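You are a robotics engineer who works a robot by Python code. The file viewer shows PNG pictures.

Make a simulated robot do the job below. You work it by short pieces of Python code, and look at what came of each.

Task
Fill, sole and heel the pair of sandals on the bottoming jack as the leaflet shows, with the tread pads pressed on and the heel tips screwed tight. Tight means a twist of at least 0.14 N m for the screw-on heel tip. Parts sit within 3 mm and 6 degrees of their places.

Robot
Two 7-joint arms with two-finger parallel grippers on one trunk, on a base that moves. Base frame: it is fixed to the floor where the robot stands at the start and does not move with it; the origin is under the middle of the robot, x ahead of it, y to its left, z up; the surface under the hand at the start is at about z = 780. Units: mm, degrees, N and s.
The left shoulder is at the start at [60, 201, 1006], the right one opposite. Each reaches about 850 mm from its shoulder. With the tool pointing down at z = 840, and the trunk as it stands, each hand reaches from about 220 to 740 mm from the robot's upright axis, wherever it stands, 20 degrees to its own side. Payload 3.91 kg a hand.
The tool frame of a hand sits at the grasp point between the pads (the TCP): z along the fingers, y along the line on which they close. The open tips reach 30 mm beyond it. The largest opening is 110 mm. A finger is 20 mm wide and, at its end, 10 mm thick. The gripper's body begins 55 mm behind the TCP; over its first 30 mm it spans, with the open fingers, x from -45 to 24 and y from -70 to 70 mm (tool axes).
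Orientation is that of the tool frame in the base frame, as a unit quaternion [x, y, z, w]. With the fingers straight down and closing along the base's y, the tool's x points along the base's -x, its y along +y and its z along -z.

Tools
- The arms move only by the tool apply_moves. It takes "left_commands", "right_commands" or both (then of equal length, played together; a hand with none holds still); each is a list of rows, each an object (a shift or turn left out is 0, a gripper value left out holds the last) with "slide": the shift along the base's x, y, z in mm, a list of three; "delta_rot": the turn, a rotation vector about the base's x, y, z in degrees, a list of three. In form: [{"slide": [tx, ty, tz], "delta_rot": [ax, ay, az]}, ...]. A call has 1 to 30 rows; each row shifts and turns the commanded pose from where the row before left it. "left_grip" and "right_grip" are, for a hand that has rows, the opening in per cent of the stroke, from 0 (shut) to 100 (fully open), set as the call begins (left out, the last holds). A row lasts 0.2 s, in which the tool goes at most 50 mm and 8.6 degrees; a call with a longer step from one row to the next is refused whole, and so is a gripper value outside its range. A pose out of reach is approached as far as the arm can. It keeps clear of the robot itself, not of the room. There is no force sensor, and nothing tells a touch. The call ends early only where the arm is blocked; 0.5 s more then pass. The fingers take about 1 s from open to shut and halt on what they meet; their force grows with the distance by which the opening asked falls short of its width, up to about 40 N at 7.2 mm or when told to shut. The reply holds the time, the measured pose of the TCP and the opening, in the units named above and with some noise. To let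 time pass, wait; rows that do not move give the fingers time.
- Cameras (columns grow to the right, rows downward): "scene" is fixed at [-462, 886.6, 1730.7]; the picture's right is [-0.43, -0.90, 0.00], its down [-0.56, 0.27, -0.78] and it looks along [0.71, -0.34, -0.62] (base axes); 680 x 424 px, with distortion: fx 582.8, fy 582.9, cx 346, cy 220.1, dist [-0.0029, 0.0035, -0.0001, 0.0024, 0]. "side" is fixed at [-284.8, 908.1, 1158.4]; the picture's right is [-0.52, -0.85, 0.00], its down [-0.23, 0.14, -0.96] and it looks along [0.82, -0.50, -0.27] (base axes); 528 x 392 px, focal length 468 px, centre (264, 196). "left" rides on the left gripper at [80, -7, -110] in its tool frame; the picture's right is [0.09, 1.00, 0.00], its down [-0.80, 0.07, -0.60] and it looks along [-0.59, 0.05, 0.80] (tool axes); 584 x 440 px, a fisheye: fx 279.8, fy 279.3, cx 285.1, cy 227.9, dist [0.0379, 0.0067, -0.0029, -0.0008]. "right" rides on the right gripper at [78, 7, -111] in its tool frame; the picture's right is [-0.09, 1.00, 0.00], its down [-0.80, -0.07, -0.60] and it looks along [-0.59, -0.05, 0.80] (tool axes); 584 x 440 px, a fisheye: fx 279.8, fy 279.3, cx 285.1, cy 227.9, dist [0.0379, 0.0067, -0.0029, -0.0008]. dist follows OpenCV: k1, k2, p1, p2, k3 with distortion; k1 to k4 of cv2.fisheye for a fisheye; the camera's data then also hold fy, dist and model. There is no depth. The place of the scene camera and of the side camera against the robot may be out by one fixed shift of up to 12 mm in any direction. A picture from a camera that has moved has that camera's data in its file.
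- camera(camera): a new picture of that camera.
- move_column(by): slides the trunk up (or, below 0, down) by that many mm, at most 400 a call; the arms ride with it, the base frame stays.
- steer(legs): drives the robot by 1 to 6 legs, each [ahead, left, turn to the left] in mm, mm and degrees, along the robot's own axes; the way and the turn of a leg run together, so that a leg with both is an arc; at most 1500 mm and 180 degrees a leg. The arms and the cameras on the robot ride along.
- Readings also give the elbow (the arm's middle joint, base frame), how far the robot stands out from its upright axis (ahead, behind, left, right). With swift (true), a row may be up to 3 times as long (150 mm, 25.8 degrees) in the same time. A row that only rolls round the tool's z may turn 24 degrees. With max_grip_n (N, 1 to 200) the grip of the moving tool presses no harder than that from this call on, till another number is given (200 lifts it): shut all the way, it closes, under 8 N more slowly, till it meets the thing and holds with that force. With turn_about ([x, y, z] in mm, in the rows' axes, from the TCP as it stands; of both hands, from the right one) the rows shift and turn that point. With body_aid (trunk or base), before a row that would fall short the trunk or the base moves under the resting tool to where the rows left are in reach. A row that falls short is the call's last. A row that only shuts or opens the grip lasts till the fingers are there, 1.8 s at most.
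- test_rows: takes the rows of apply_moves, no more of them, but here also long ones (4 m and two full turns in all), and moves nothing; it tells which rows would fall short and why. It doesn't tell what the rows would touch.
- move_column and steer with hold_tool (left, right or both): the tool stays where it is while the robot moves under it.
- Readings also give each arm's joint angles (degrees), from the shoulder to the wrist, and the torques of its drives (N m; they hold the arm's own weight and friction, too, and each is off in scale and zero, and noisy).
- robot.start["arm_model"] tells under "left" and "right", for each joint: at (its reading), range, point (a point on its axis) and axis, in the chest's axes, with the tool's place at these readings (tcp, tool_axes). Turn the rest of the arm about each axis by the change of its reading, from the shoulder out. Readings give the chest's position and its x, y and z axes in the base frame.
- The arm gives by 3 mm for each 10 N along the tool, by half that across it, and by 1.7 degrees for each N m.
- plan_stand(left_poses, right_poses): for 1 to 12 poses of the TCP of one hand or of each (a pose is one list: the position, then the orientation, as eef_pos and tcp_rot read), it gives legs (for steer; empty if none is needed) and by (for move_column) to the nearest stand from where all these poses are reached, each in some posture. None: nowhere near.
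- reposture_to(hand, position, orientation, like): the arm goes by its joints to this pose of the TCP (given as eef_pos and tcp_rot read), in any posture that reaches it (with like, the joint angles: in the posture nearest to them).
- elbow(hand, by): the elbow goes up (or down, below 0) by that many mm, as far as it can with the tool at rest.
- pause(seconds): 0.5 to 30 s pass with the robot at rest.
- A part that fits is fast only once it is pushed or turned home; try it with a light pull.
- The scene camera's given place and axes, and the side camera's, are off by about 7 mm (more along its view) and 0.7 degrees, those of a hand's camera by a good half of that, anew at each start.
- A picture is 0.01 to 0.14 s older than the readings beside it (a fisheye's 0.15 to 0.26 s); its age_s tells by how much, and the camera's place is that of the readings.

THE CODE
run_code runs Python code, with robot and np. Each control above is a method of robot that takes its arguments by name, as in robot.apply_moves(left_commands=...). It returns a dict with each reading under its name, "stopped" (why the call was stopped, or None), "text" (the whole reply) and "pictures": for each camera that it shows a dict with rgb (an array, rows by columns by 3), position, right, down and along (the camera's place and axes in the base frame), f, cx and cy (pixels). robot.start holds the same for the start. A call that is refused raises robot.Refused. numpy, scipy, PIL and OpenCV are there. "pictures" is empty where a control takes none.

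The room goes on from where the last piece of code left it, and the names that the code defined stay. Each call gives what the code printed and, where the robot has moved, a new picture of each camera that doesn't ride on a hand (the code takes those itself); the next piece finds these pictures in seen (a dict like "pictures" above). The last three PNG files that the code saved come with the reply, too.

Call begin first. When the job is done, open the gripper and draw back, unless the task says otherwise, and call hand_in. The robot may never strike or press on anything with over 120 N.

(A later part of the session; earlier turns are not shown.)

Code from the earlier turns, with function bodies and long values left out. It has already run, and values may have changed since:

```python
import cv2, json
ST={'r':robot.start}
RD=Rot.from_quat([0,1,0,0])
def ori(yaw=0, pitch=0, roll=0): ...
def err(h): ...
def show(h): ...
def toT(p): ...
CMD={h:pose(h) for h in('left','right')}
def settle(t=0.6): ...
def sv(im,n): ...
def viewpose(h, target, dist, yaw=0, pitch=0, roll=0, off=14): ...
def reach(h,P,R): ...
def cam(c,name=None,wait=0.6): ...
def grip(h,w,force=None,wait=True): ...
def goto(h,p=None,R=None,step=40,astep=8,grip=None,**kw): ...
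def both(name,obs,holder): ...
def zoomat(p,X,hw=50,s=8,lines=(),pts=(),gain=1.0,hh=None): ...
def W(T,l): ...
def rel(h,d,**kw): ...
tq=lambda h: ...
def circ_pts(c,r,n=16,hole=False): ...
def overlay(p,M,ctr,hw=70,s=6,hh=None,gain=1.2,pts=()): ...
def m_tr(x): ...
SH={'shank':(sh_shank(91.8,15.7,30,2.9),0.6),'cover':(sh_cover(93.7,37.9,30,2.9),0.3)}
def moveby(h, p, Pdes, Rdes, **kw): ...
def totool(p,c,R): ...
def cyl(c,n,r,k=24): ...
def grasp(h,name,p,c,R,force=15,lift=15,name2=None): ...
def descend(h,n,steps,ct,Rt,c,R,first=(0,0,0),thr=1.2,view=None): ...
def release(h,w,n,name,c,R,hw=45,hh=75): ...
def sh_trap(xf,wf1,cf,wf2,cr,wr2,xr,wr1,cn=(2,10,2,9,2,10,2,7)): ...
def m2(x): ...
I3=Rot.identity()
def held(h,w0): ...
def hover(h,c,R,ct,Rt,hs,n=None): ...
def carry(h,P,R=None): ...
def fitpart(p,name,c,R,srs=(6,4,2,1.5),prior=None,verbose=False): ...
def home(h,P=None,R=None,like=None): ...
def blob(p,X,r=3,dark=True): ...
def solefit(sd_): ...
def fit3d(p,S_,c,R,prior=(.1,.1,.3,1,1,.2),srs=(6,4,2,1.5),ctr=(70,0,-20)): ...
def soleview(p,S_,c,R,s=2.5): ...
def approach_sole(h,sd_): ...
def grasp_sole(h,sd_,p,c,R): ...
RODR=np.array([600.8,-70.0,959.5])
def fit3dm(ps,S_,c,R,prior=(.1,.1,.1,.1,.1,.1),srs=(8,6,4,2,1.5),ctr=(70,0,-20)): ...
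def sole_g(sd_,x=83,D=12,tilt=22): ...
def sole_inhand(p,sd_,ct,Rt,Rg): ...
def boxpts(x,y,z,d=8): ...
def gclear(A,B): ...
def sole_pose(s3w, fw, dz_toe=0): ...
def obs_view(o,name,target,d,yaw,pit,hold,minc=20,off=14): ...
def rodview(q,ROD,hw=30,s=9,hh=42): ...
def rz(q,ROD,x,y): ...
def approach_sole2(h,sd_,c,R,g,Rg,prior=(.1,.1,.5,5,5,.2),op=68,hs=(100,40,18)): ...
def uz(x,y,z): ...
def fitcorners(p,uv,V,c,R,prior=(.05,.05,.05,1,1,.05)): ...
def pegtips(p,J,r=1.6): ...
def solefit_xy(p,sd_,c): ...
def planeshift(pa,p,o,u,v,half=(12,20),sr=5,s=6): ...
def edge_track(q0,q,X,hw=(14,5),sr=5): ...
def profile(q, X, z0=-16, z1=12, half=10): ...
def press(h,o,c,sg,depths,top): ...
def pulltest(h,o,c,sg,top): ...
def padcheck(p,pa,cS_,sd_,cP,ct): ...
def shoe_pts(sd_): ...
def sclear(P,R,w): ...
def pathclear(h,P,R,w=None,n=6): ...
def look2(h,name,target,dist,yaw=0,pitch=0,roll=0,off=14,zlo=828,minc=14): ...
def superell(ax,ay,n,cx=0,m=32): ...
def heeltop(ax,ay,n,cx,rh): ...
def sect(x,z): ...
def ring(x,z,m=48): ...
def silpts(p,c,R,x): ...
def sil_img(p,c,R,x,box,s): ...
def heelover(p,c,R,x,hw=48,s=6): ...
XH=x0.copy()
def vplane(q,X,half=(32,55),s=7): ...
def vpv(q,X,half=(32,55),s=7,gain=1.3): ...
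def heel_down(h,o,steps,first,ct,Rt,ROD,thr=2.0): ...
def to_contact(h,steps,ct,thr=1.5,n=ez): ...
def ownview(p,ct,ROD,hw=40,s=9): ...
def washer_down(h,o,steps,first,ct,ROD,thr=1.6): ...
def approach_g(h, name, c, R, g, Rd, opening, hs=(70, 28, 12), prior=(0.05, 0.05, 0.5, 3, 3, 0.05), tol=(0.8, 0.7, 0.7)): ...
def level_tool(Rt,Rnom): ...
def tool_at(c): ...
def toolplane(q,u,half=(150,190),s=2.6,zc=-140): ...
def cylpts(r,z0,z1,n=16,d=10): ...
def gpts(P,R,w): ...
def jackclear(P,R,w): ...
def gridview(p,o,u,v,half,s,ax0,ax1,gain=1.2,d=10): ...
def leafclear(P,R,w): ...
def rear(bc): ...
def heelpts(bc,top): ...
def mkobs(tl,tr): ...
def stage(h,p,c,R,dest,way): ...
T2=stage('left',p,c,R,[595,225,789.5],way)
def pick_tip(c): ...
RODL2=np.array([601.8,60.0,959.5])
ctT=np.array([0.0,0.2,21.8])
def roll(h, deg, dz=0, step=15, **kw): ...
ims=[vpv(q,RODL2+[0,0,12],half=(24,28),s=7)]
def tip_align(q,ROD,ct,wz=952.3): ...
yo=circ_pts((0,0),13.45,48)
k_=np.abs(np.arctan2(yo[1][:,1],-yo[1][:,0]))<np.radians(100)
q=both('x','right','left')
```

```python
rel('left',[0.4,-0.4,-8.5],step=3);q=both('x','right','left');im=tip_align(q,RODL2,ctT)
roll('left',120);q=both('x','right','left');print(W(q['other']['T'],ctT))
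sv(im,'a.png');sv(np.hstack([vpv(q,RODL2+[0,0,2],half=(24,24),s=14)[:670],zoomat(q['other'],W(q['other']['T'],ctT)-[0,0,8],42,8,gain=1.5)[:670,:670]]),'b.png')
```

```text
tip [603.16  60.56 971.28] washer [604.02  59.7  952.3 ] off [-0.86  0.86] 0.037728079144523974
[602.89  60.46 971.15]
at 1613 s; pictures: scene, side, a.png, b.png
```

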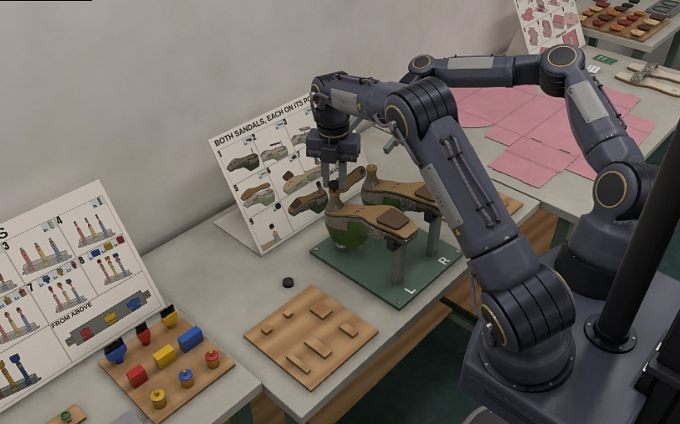

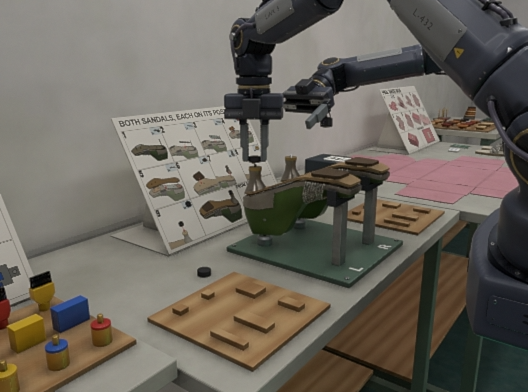

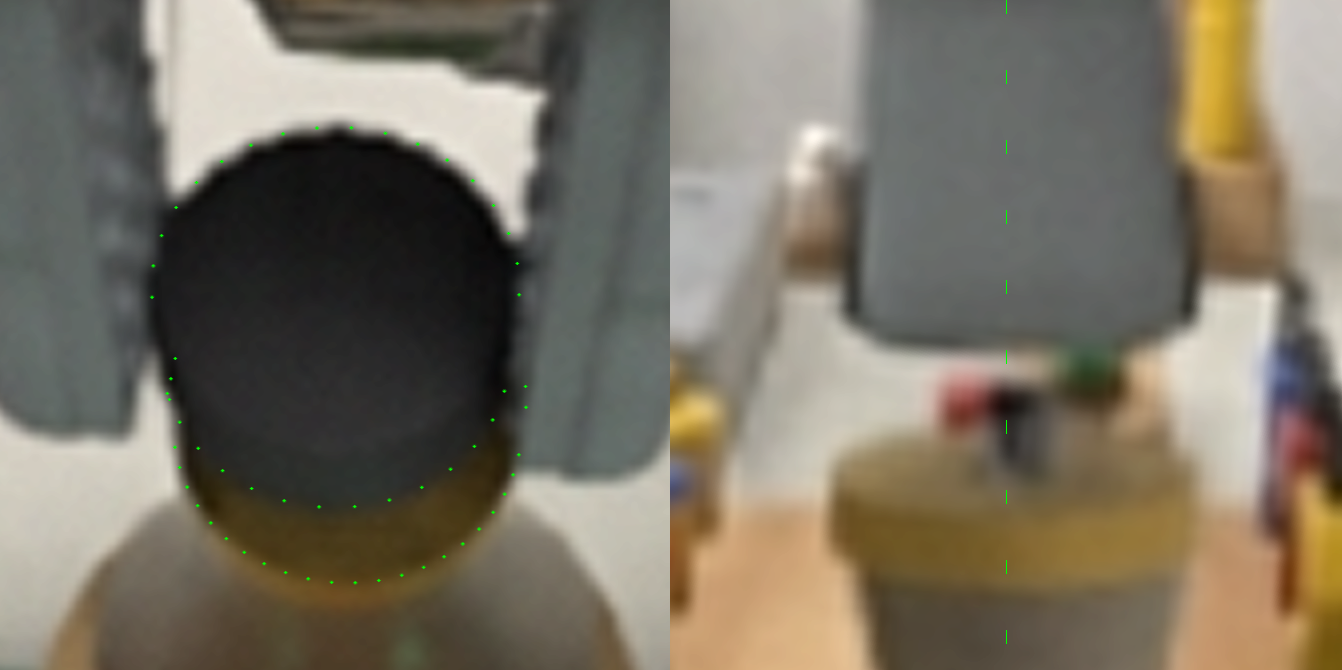

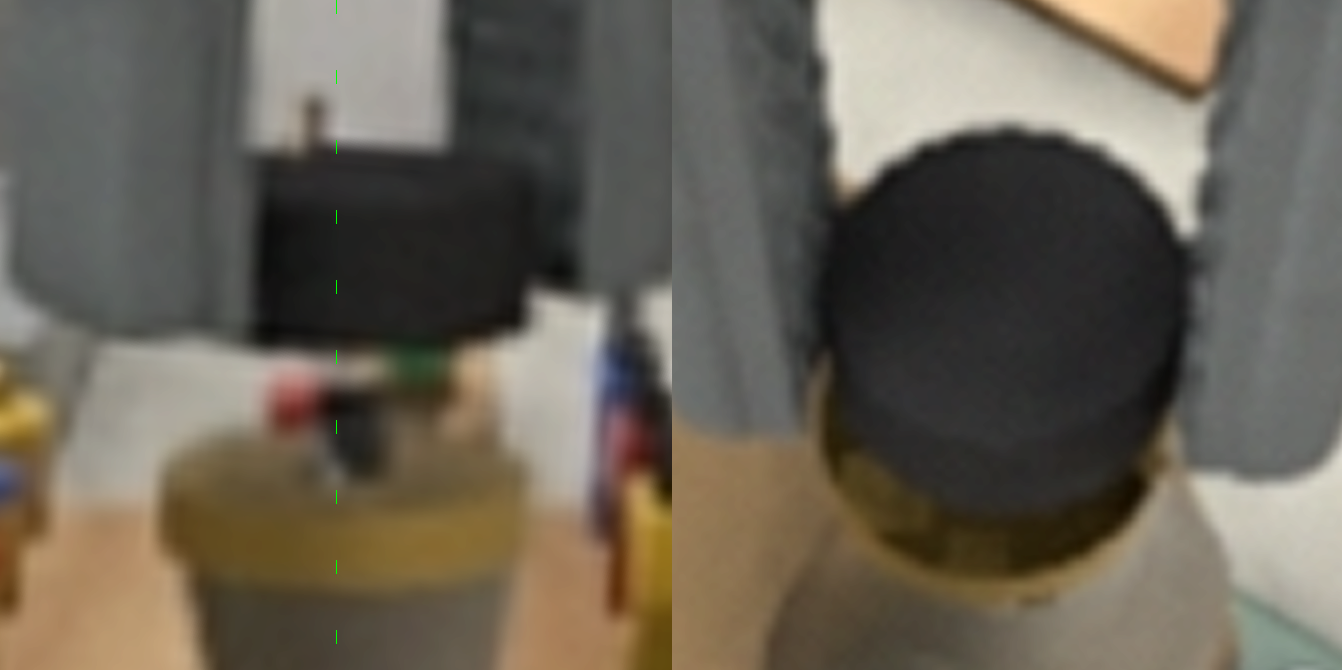

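```python
def sideim(q,ROD): return vpv(q,ROD+[0,0,0],half=(22,19),s=9)
def lower_tip(steps,first,ROD,thr=1.3):
    t0=tq('left');ims=[]
    for i,d in enumerate(steps):
        rel('left',np.array([0,0,-d])+(np.array(first) if i==0 else 0),step=2);q=both('x','right','left');p=q['other'];dt=tq('left')-t0
        print(W(p['T'],ctT),'cmd z',round(CMD['left'][0][2]-21.8,1),dt,p['w']);ims.append(sideim(q,ROD))
        if dt[1]+dt[3]>thr:break
    while len(ims)%4: ims.append(ims[-1]*0)
    sv(np.vstack([np.hstack(ims[i:i+4]) for i in range(0,len(ims),4)]),'a.png');return t0,q
t0,q=lower_tip([1.2,1.2,1,1,1,1,1,1],[-0.4,-0.9,0],RODL2)
```

```text
[602.24  58.4  971.04] cmd z 969.7 [-0.14 -0.1   0.19  0.06  0.02  0.02  0.03] 25.2
[602.42  59.48 969.86] cmd z 968.5 [-0.2  -0.26  0.    0.11  0.03  0.02  0.03] 25.2
[601.89  59.78 967.64] cmd z 967.5 [-0.27  0.03  0.29 -0.07  0.09  0.02  0.05] 25.2
[600.81  58.5  966.45] cmd z 966.5 [-0.78 -0.02  0.46  0.43  0.21  0.15  0.04] 25.2
[601.87  59.41 964.9 ] cmd z 965.5 [-0.94 -0.11  0.57  0.81  0.35  0.56  0.06] 25.2
[601.93  59.12 964.82] cmd z 964.5 [-0.65  1.97  0.56  0.87  0.38  0.37  0.05] 25.2
at 1621 s; pictures: scene, side, a.png
```

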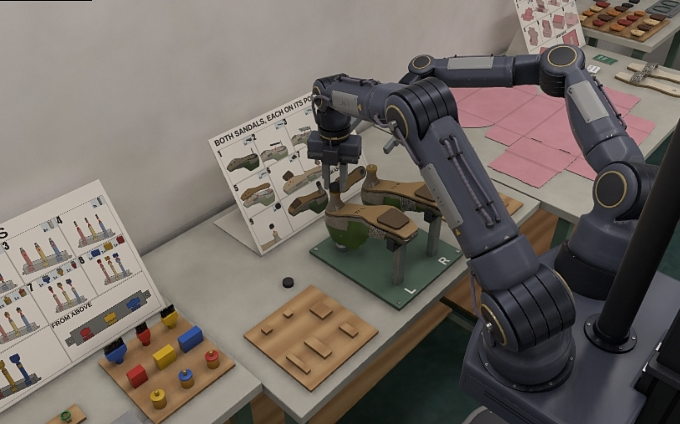

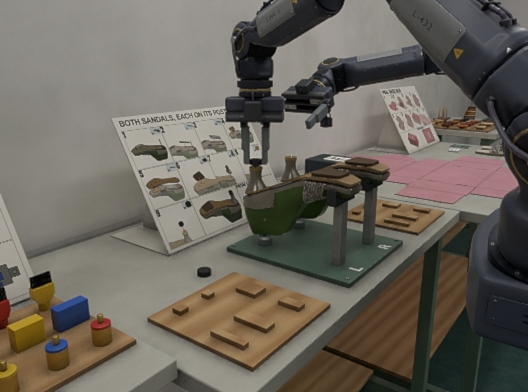

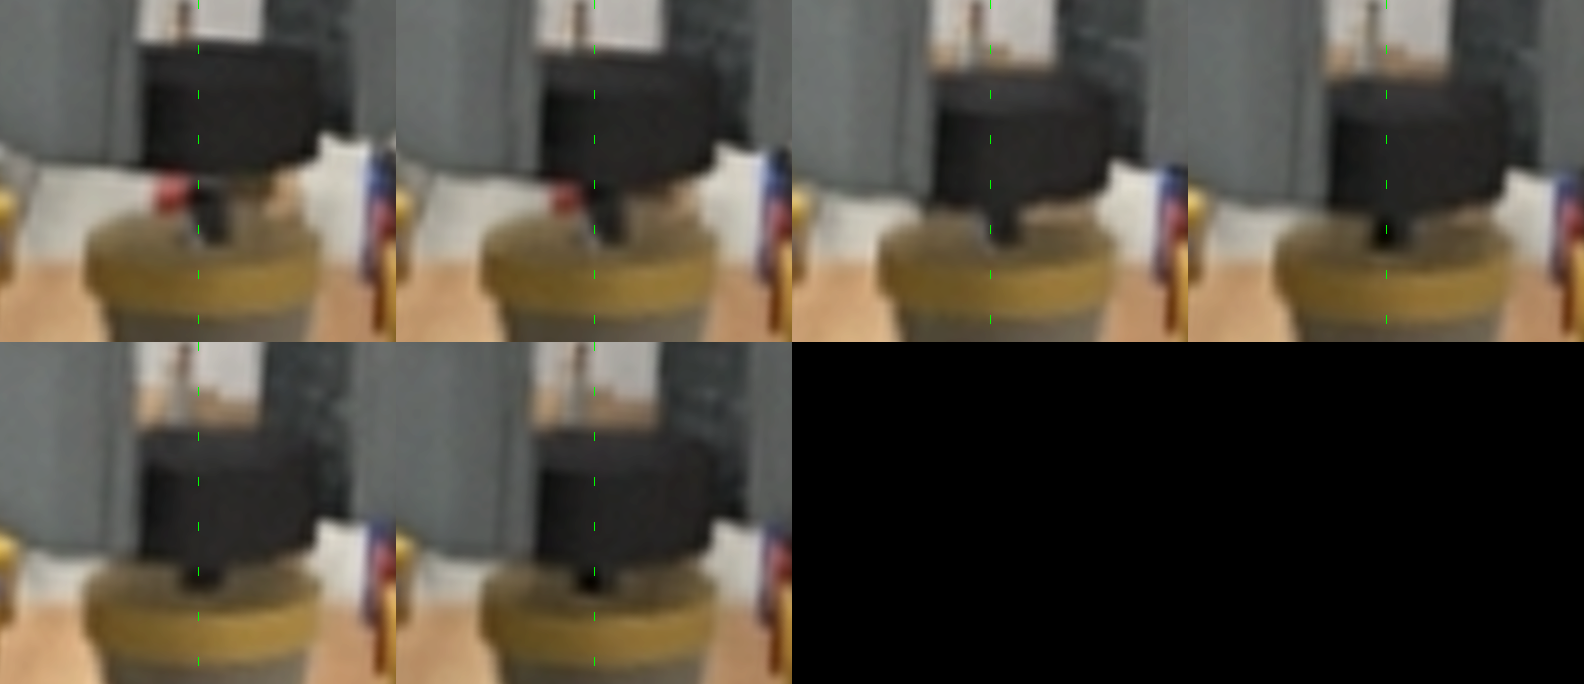

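```python
def tq7(n=3):
    v=[tq('left')[6]]
    for i in range(n-1): settle(0.5);v.append(tq('left')[6])
    return float(np.mean(v))
def yawof(p): return (p['T'][1]*RD.inv()).as_euler('ZYX',degrees=True)[0]
def screw(degs,ROD,t0,feed=0.0,lim=0.2):
    ims=[]
    for d in degs:
        roll('left',d,dz=feed*d/360 if feed else 0,step=12);ta=tq('left')[6];q=both('x','right','left');p=q['other'];t=tq('left');t7=(ta+t[6]+tq7(2)*2)/4
        print('yaw %.1f'%yawof(p),'lag %.2f'%err('left')[1][2],W(p['T'],ctT),'cmd z %.1f'%(CMD['left'][0][2]-21.8),(t-t0)[:6],'tq7 %.3f'%t7,p['w'],p['q'][6]);ims.append(sideim(q,ROD))
        if abs(t7+0.03)>lim:break
    while len(ims)%4: ims.append(ims[-1]*0)
    sv(np.vstack([np.hstack(ims[i:i+4]) for i in range(0,len(ims),4)]),'a.png');return q,t7
q,t7=screw([-30,-45,-45,-45,-45,-45],RODL2,t0)
```

```text
yaw 90.2 lag 0.16 [601.47  59.61 965.21] cmd z 964.5 [-0.39  1.57  0.96  1.67  0.27  0.68] tq7 -0.068 25.2 111.6
yaw 45.1 lag 0.14 [601.92  59.73 965.07] cmd z 964.5 [-0.34  1.09  1.47  1.86  0.31  0.61] tq7 -0.058 25.2 70.2
yaw 0.1 lag 0.19 [603.13  59.12 965.51] cmd z 964.5 [-0.95 -0.2   2.58  0.91  0.38  0.22] tq7 -0.017 25.2 29.1
yaw -44.7 lag 0.20 [603.    58.29 965.83] cmd z 964.5 [-0.92 -0.26  3.04  1.21  0.32  0.18] tq7 -0.005 25.2 -13.0
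yaw -89.9 lag 0.16 [602.72  58.32 965.64] cmd z 964.5 [-1.6  -2.38  3.57  0.83  0.31  0.11] tq7 -0.015 25.2 -55.9
yaw -135.0 lag 0.24 [601.94  58.73 964.84] cmd z 964.5 [-1.5  -2.9   4.35  1.67  0.2  -0.05] tq7 -0.040 25.2 -98.5
at 1634 s; pictures: scene, side, a.png
```

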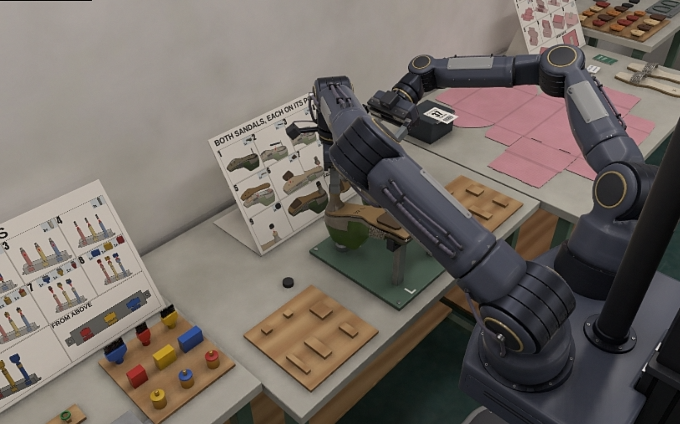

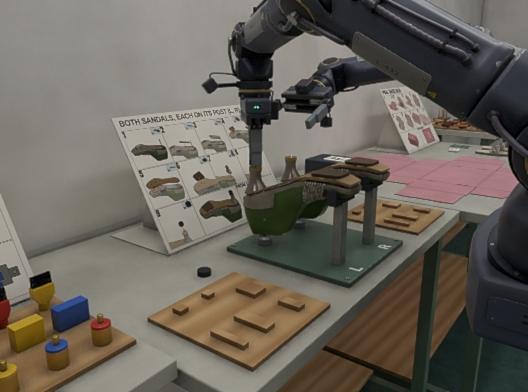

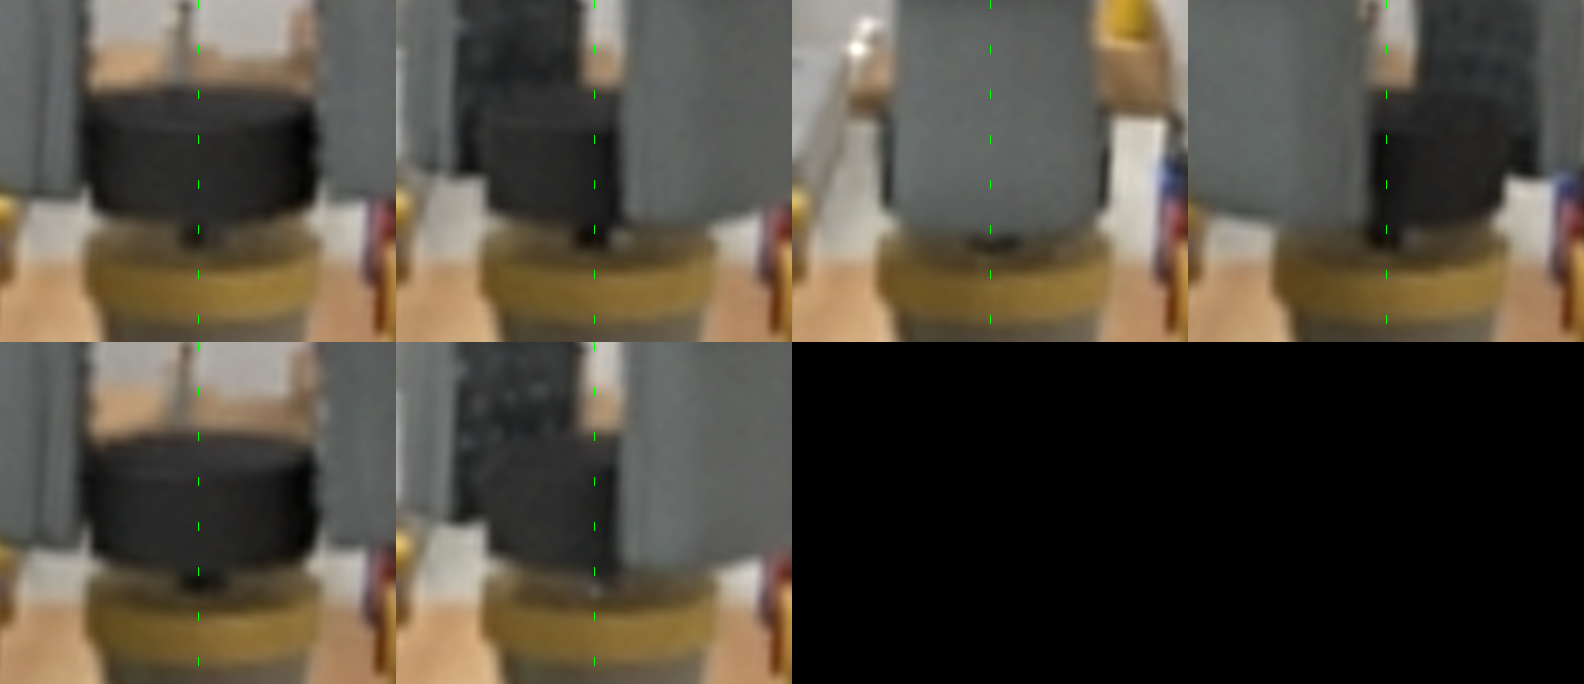

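```python
q,t7=screw([-45],RODL2,t0,feed=0.8)
def tip_gap(q,ROD):
    im,u=vplane(q,ROD+[0,0,0],(8,19),10);pr=im[:,30:130].astype(float).mean(1);g=pr.sum(1);z=ROD[2]+19-np.arange(len(g))/10
    yl=pr[:,0]-pr[:,2]
    top=np.argmin(np.gradient(cv2.GaussianBlur(g[:,None],(1,0),0,sigmaY=4)[:,0])[:170]);wb=270+np.argmin(np.gradient(cv2.GaussianBlur(yl[:,None],(1,0),0,sigmaY=4)[:,0])[270:370])
    return round(z[top],2),round(z[wb],2),round(z[top]-z[wb],2)
def unwind(ROD,to=90):
    grip('left',36);y=yawof(cam('left',wait=0));y=y-360 if y>150 else y
    cy=(CMD['left'][1]*RD.inv()).as_euler('ZYX',degrees=True)[0];cy=cy-360 if cy>150 else cy
    roll('left',to-cy,step=22);q=both('x','right','left');print('open: far top edge, washer lower edge, diff',tip_gap(q,ROD),W(q['other']['T'],ctT),q['other']['q']);return q
q=unwind(RODL2);p=q['other'];c,_=fitpart(p,'tip',W(p['T'],ctT),I3,prior=[.05,.05,3,30,30,.05],srs=(4,2,1.5));print('tip in tool',totool(p,c,I3)[0])
sv(np.hstack([vpv(q,RODL2,half=(24,22),s=14)[:600],overlay(p,[(c,I3,*SH['tip'])],c,50,6,gain=1.5)[:600]]),'a.png')
```

```text
yaw -179.6 lag 0.41 [602.19  59.91 965.02] cmd z 964.4 [-1.68 -2.34  4.6   1.78  0.23  0.09] tq7 -0.043 25.2 -141.5
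open: far top edge, washer lower edge, diff (np.float64(968.5), np.float64(943.3), np.float64(25.2)) [601.86  58.03 965.8 ] [-22.7, 56.8, -9.6, 57.3, -12.0, 73.1, 111.4]
tip in tool [-0.96  0.04 21.79]
at 1641 s; pictures: scene, side, a.png
```

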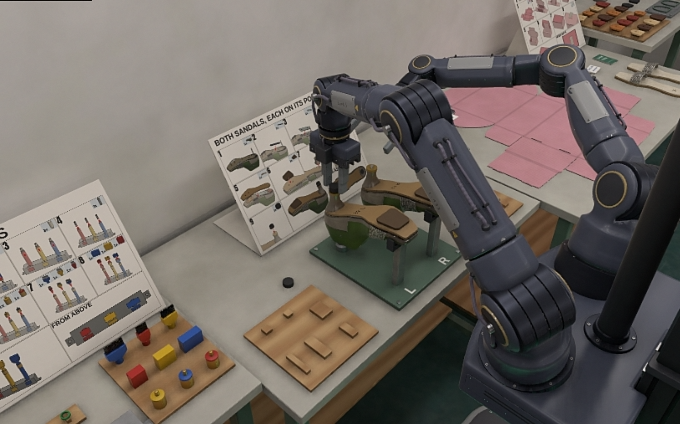

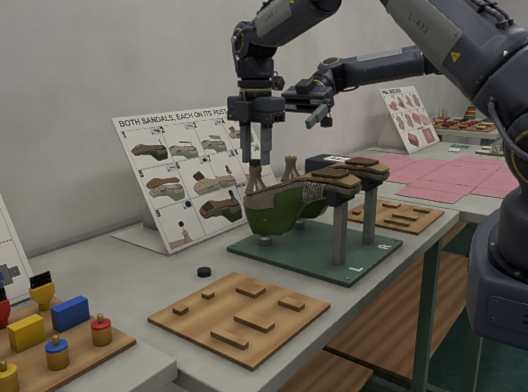

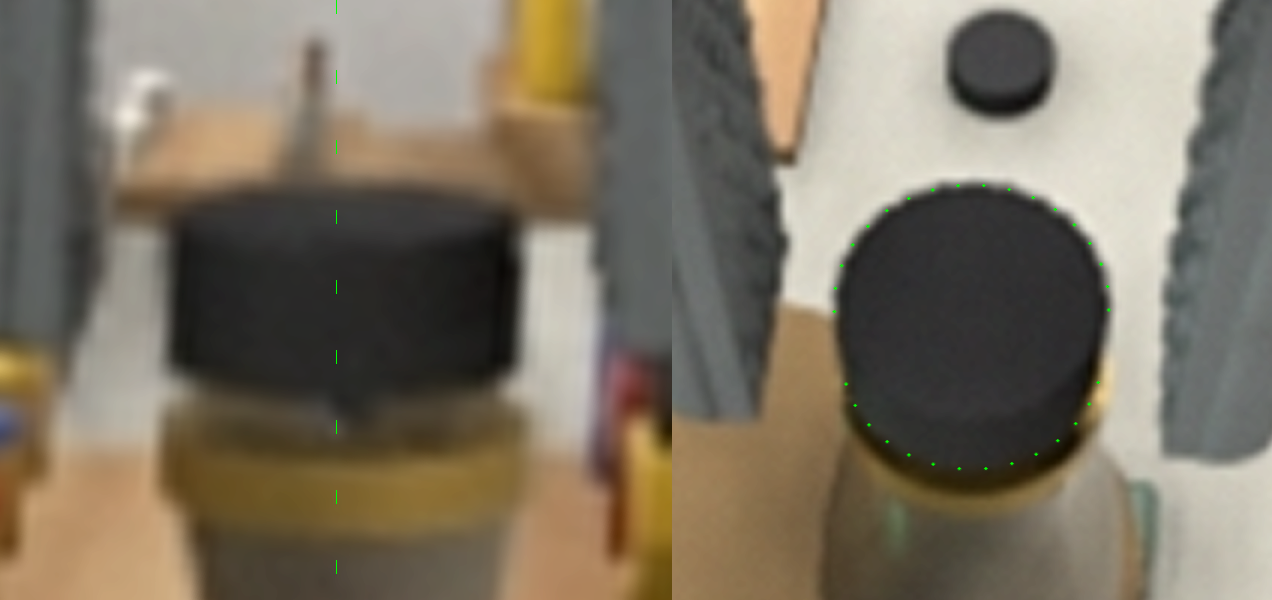

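```python
def stroke(ROD,force=8,chunk=61,n=5,lim=0.09,pitch=0.8,start=125):
    cy=(CMD['left'][1]*RD.inv()).as_euler('ZYX',degrees=True)[0]
    if abs(start-cy)>1: roll('left',start-cy,step=20)
    grip('left',0,force=force);settle(0.5);b=tq7(2);out=[]
    for i in range(n):
        roll('left',-chunk,dz=-pitch*chunk/360);t=tq7(2);out.append(round(t,3))
        if abs(t+0.03)>lim:
            t=(t*2+tq7(3)*3)/5;out.append(round(t,3))
            if abs(t+0.03)>lim: print('base %.3f'%b,out,'w',ST['r']['left_gripper_width'],'STOP');return True
    print('base %.3f'%b,out,'w',ST['r']['left_gripper_width'],'cmd z %.1f'%(CMD['left'][0][2]-21.8));return False
def recentre(q):
    p=q['other'];c,_=fitpart(p,'tip',W(p['T'],ctT),I3,prior=[.05,.05,3,30,30,.05],srs=(4,2,1.5));e=totool(p,c,I3)[0];print('tip in tool',e);return p['T'][1].apply(e-ctT)*[1,1,0]
rel('left',[0,0.7,0]);ims=[]
for k in range(2):
    hit_=stroke(RODL2)
    if hit_: q=both('x','right','left');ims.append(vpv(q,RODL2,half=(24,22),s=12));break
    q=unwind(RODL2);recentre(q);ims.append(vpv(q,RODL2,half=(24,22),s=12))
sv(np.hstack(ims),'a.png')
```

```text
base -0.075 [-0.04, -0.035, -0.01, -0.025, -0.055] w 25.7 cmd z 963.7
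open: far top edge, washer lower edge, diff (np.float64(967.7), np.float64(943.2), np.float64(24.5)) [600.41  60.47 965.45] [-22.0, 56.5, -8.3, 57.5, -13.0, 73.1, 111.7]
tip in tool [ 0.5  -0.39 21.79]
base -0.045 [-0.035, -0.06, -0.035, -0.035, -0.04] w 25.1 cmd z 963.0
open: far top edge, washer lower edge, diff (np.float64(966.9), np.float64(943.3), np.float64(23.6)) [602.13  60.07 965.93] [-22.4, 56.5, -9.3, 57.6, -12.4, 72.9, 111.7]
tip in tool [ 2.04  0.16 21.8 ]
at 1685 s; pictures: scene, side, a.png
```

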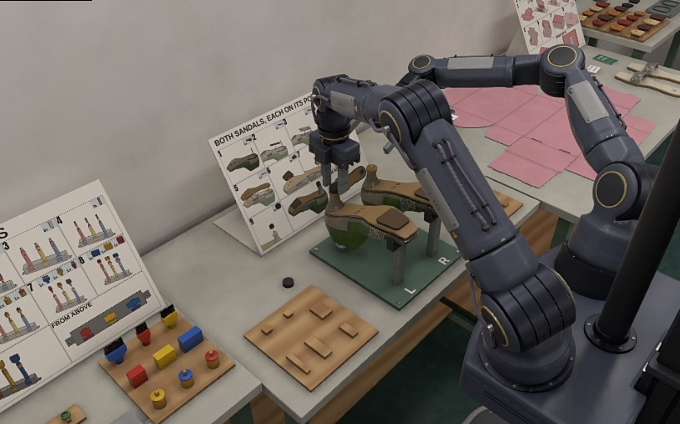

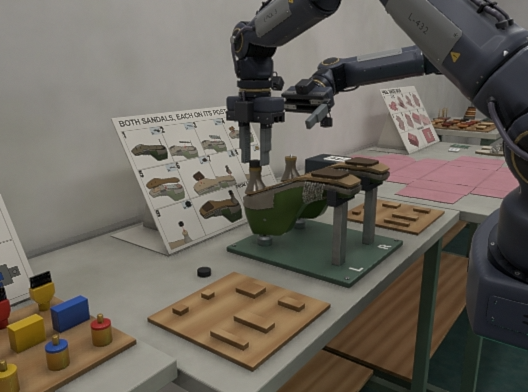

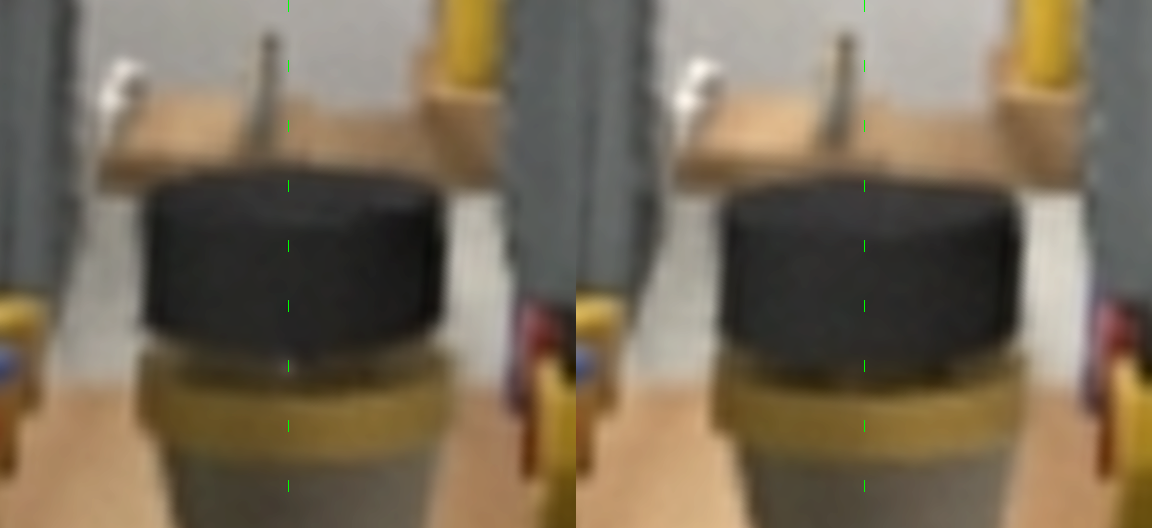

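```python
rel('left',[0,-0.8,-1.3]);ims=[]
for k in range(2):
    hit_=stroke(RODL2,chunk=44,n=7)
    if hit_: q=both('x','right','left');ims.append(vpv(q,RODL2,half=(24,22),s=12));break
    q=unwind(RODL2);recentre(q);ims.append(vpv(q,RODL2,half=(24,22),s=12))
sv(np.hstack(ims),'a.png')
```

```text
base -0.025 [-0.005, -0.03, -0.045, -0.035, -0.09, -0.03, 0.01] w 24.9 cmd z 961.1
open: far top edge, washer lower edge, diff (np.float64(966.1), np.float64(943.3), np.float64(22.8)) [601.81  59.76 964.9 ] [-22.1, 56.7, -8.6, 57.9, -13.0, 72.4, 112.4]
tip in tool [ 1.24 -0.02 21.78]
base -0.045 [-0.005, -0.01, -0.085, -0.055, -0.175, -0.142] w 25.4 STOP
at 1724 s; pictures: scene, side, a.png
```

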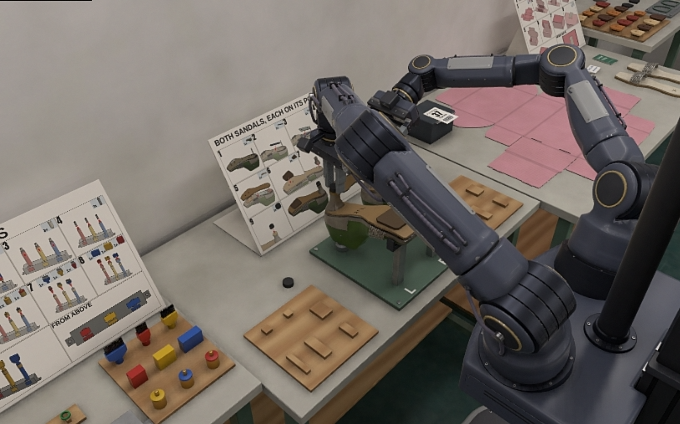

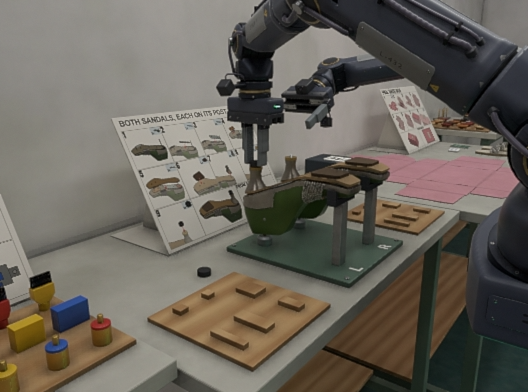

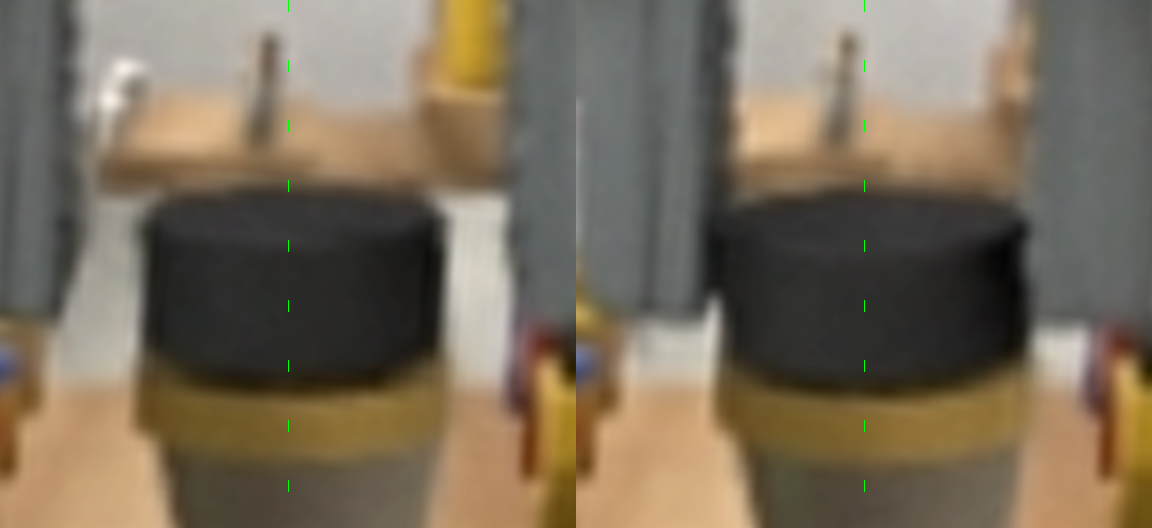

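```python
def tighten(ROD,base,target=0.24,force=20,step=6,nmax=10):
    grip('left',0,force=force);settle(1.0);print('start %.3f'%(tq7(5)-base),ST['r']['left_gripper_width']);q0=both('x','right','left');p0=q0['other']
    for i in range(nmax):
        roll('left',-step,step=3);t=tq7(6)-base;q=both('x','right','left');p=q['other']
        print('yaw %.1f'%yawof(p),'q7',p['q'][6],'twist %.3f'%t,'lag %.2f'%err('left')[1][2],p['w'],'heel',edge_track(q0,q,ROD+[-15,-12,-45],(10,8)),'pad',edge_track(q0,q,np.r_[455,ROD[1]-27,962],(7,4)))
        if abs(t)>=target or p['q'][6]<-150:break
    sv(np.hstack([vpv(x,ROD-[0,0,25],half=(35,45),s=8) for x in(q0,q)]),'a.png');return t
t=tighten(RODL2,-0.035)
```

```text
start -0.041 24.9
yaw -100.1 q7 -65.1 twist -0.212 lag 0.85 24.9 heel [ 0.08 -0.07  1.  ] pad [0.1  0.07 1.  ]
yaw -105.8 q7 -70.6 twist -0.242 lag 1.24 25.1 heel [ 0.69 -0.37  0.97] pad [0.32 0.12 0.98]
at 1736 s; pictures: scene, side, a.png
```

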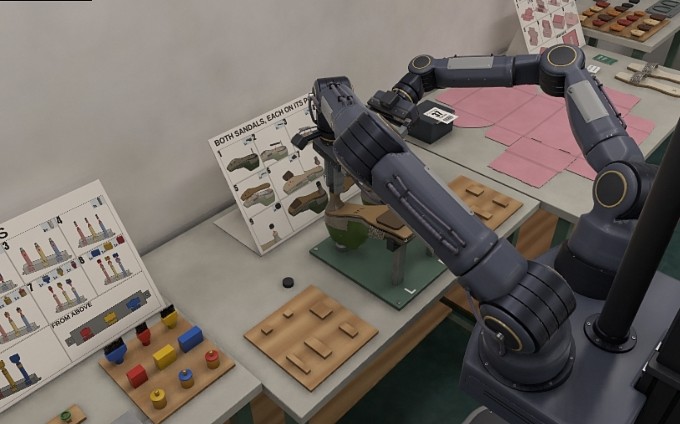

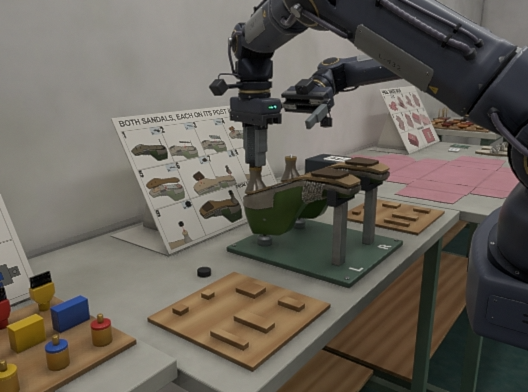

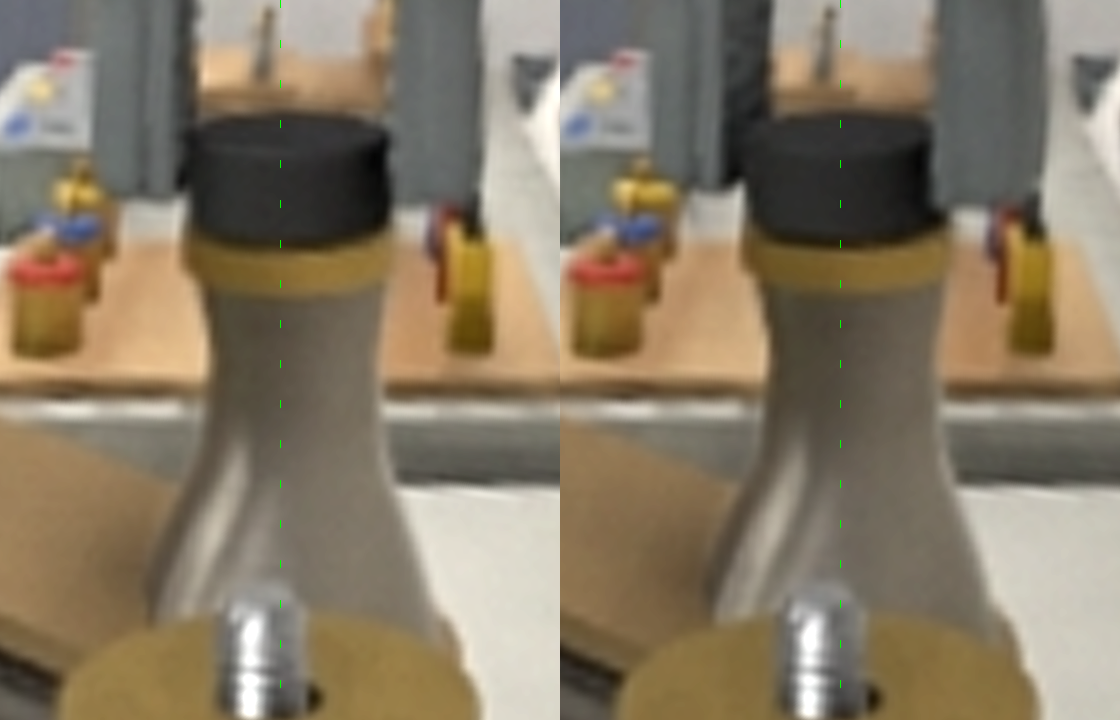

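```python
grip('left',38);settle(0.5);print('zero after release %.3f'%tq7(6))
rel('left',[0,0,8],step=4);rel('left',[0,0,24],step=10)
cy=(CMD['left'][1]*RD.inv()).as_euler('ZYX',degrees=True)[0];roll('left',-90-cy);q=both('TLs','right','left');print(tip_gap(q,RODL2))
p=q['other'];sv(np.hstack([vpv(q,RODL2-[0,0,25],half=(35,45),s=8),heelover(p,np.r_[RODL2[:2],947.4],I3,XH,60,6)[:720].repeat(1,0)[:718].copy() if False else np.pad(heelover(p,np.r_[RODL2[:2],947.4],I3,XH,60,6),((0,2),(0,0),(0,0)))]),'c.png')
roll('left',90);OBS=mkobs(13,3)
goto('left',[590,200,1010],ori(0,0));goto('left',[593,227,890],ori(0,0))
ctT=pick_tip(T2)
```

```text
zero after release -0.055
(np.float64(965.6), np.float64(943.2), np.float64(22.4))
0 part [593.   225.98 789.55] [-0. -0. -0.] err [ -0.37   1.78 -29.71] bias 0.13
1 part [592.8  226.26 789.55] [-0. -0.  0.] err [ -0.12  -0.07 -11.71] bias 0.21
2 part [592.71 226.27 789.56] [-0. -0.  0.] err [-0.25 -0.62 -3.11] bias 0.23
3 part [592.9  226.62 789.57] [-0.  0.  0.] err [0.88 0.09 0.52] bias 0.19
4 part [592.77 226.44 789.57] [-0. -0.  0.] err [-0.39 -0.01  0.94] bias 0.14
5 part [593.16 226.34 789.58] [-0. -0.  0.] err [0.28 0.05 0.03] bias 0.18
left p [592.47 226.72 811.2 ] err [-0.3   0.28 -0.27] [-0.27  0.4  -0.4 ] w 38.1 q [7.7, 61.9, 5.7, 69.8, -32.4, 51.5, 15.8]
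w 24.9 [-0.41  0.02 21.87] [ 0.01  0.14 21.86] 0.024051086910726095
at 1760 s; pictures: scene, side, c.png, b.png
```

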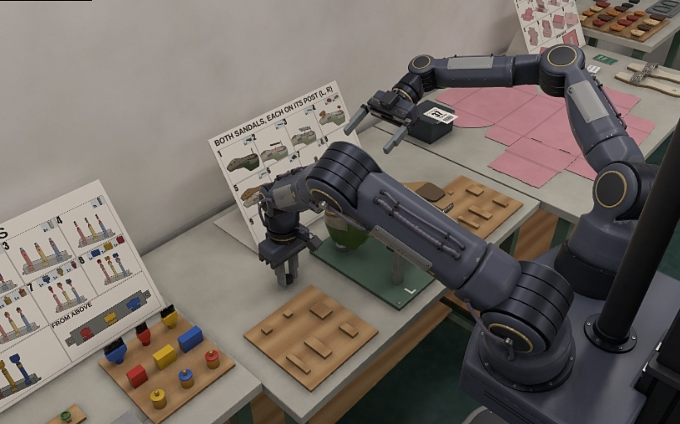

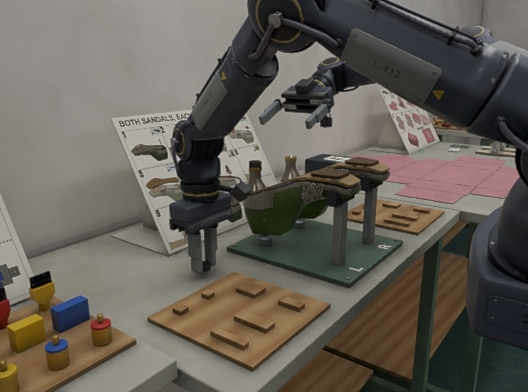

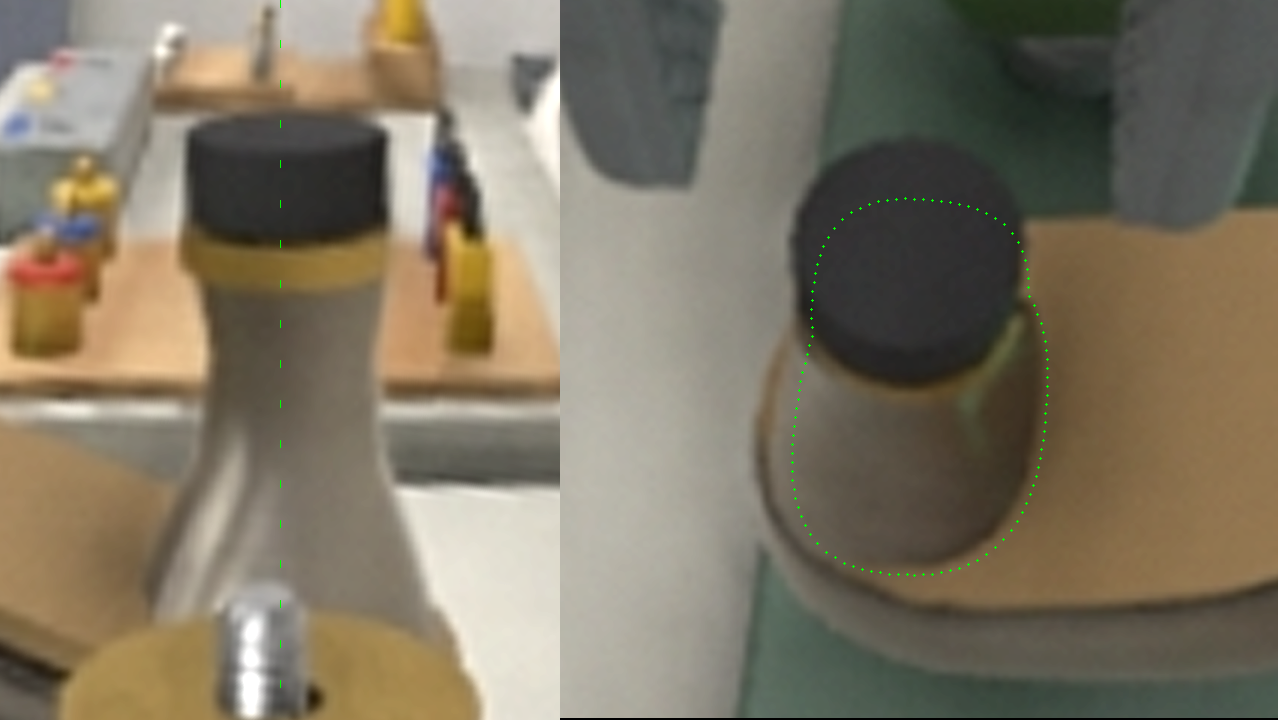

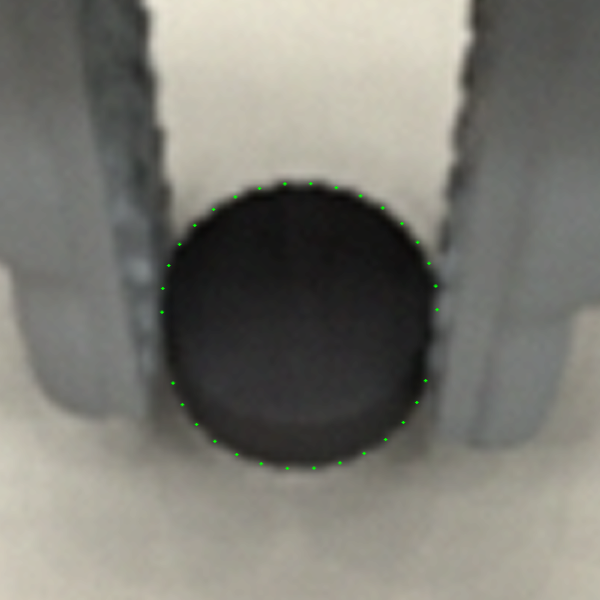

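```python
ctT=np.array([0.0,0.15,21.85]);RODR2=np.array([601.7,-69.4,959.5])
P_,R_=viewpose('right',RODR+[0,0,8],275,90,66,0,14);print(P_,pathclear('right',P_,R_),reach('right',P_,R_));goto('right',P_,R_)
goto('left',[590,200,930],ori(0,0),step=16);held('left',ST['w0']);goto('left',[585,150,1030],ori(0,0),step=16);held('left',ST['w0'])
Pd=RODR2+[0,0,9.9+21.8+14];print(pathclear('left',Pd+[0,0,15],ori(0,0),25),reach('left',Pd,ori(0,0)),[gclear((Pd-[0,0,dz],ori(y,0),25),(*CMD['right'],110)).round() for dz in(0,25) for y in range(0,360,90)])
goto('left',Pd+[0,0,15],ori(0,0),step=16);held('left',ST['w0']);goto('left',Pd,ori(0,0),step=5);show('left');print(toT(ST['r']['left_elbow']))
p=cam('left');moveby('left',p,Pd-[0,0,7],ori(0,0),step=4)
q=both('x','right','left');sv(tip_align(q,RODR2,ctT,951.8),'a.png')
```

```text
[ 607.8  -207.69 1041.36] [ 73.17 152.75 991.6 ] (True, 'every row is in reach')
[ 28.78 190.61 990.2 ] (True, 'every row is in reach') [np.float64(62.0), np.float64(69.0), np.float64(61.0), np.float64(73.0), np.float64(58.0), np.float64(61.0), np.float64(57.0), np.float64(69.0)]
left p [ 603.47  -67.38 1004.8 ] err [ 1.77  2.02 -0.4 ] [-0.09  0.13  0.08] w 24.9 q [-26.2, 69.5, 9.7, 36.3, -26.2, 85.7, 35.1]
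[ 344.47  114.32 1238.  ]
tip [599.89 -70.51 976.85] washer [603.75 -69.43 951.8 ] off [-3.85 -1.08] 0.014511045023258933
at 1773 s; pictures: scene, side, a.png
```

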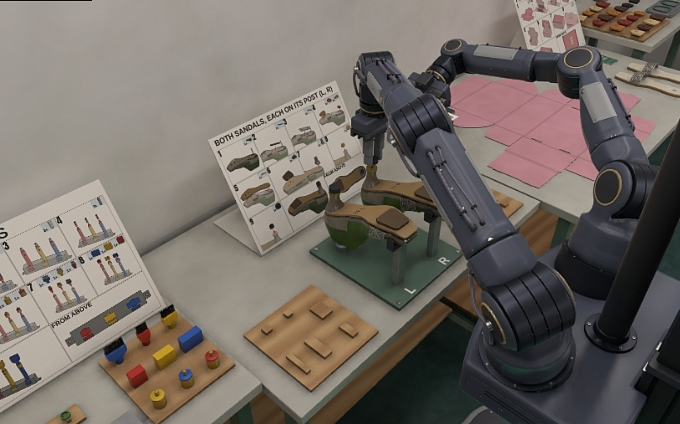

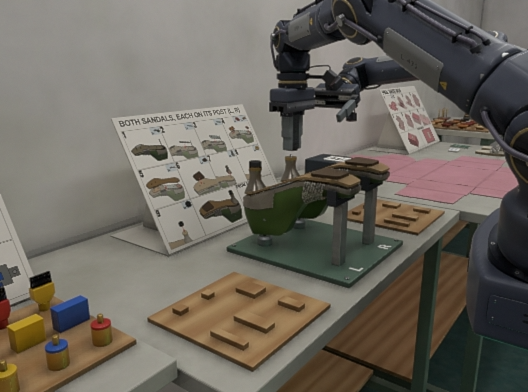

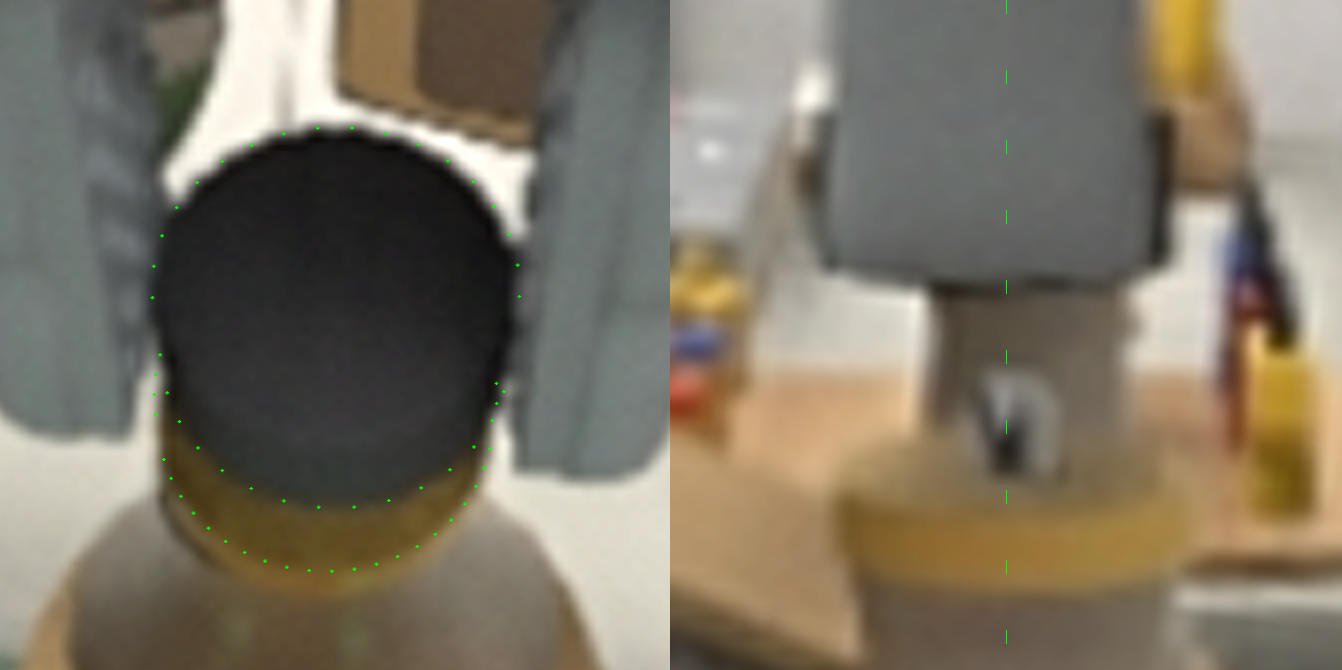

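```python
rel('left',[1.7,1.1,-4],step=3);q=both('x','right','left');sv(tip_align(q,RODR2,ctT,951.8),'a.png')
roll('left',90);q=obs_view('right','x',RODR+[0,0,8],275,76,66,'left');print(W(q['other']['T'],ctT),q['other']['q'])
sv(tip_align(q,RODR2,ctT,951.8)[:,670:],'b.png')
```

```text
tip [602.12 -70.27 973.33] washer [602.82 -68.68 951.8 ] off [-0.7  -1.59] -0.0413714567702365
[601.51 -68.75 973.09] [-29.9, 69.7, -2.9, 37.8, -15.0, 82.6, 121.8]
tip [601.51 -68.75 973.09] washer [601.74 -67.19 951.8 ] off [-0.23 -1.56] 0.06438458736504664
at 1778 s; pictures: scene, side, a.png, b.png
```

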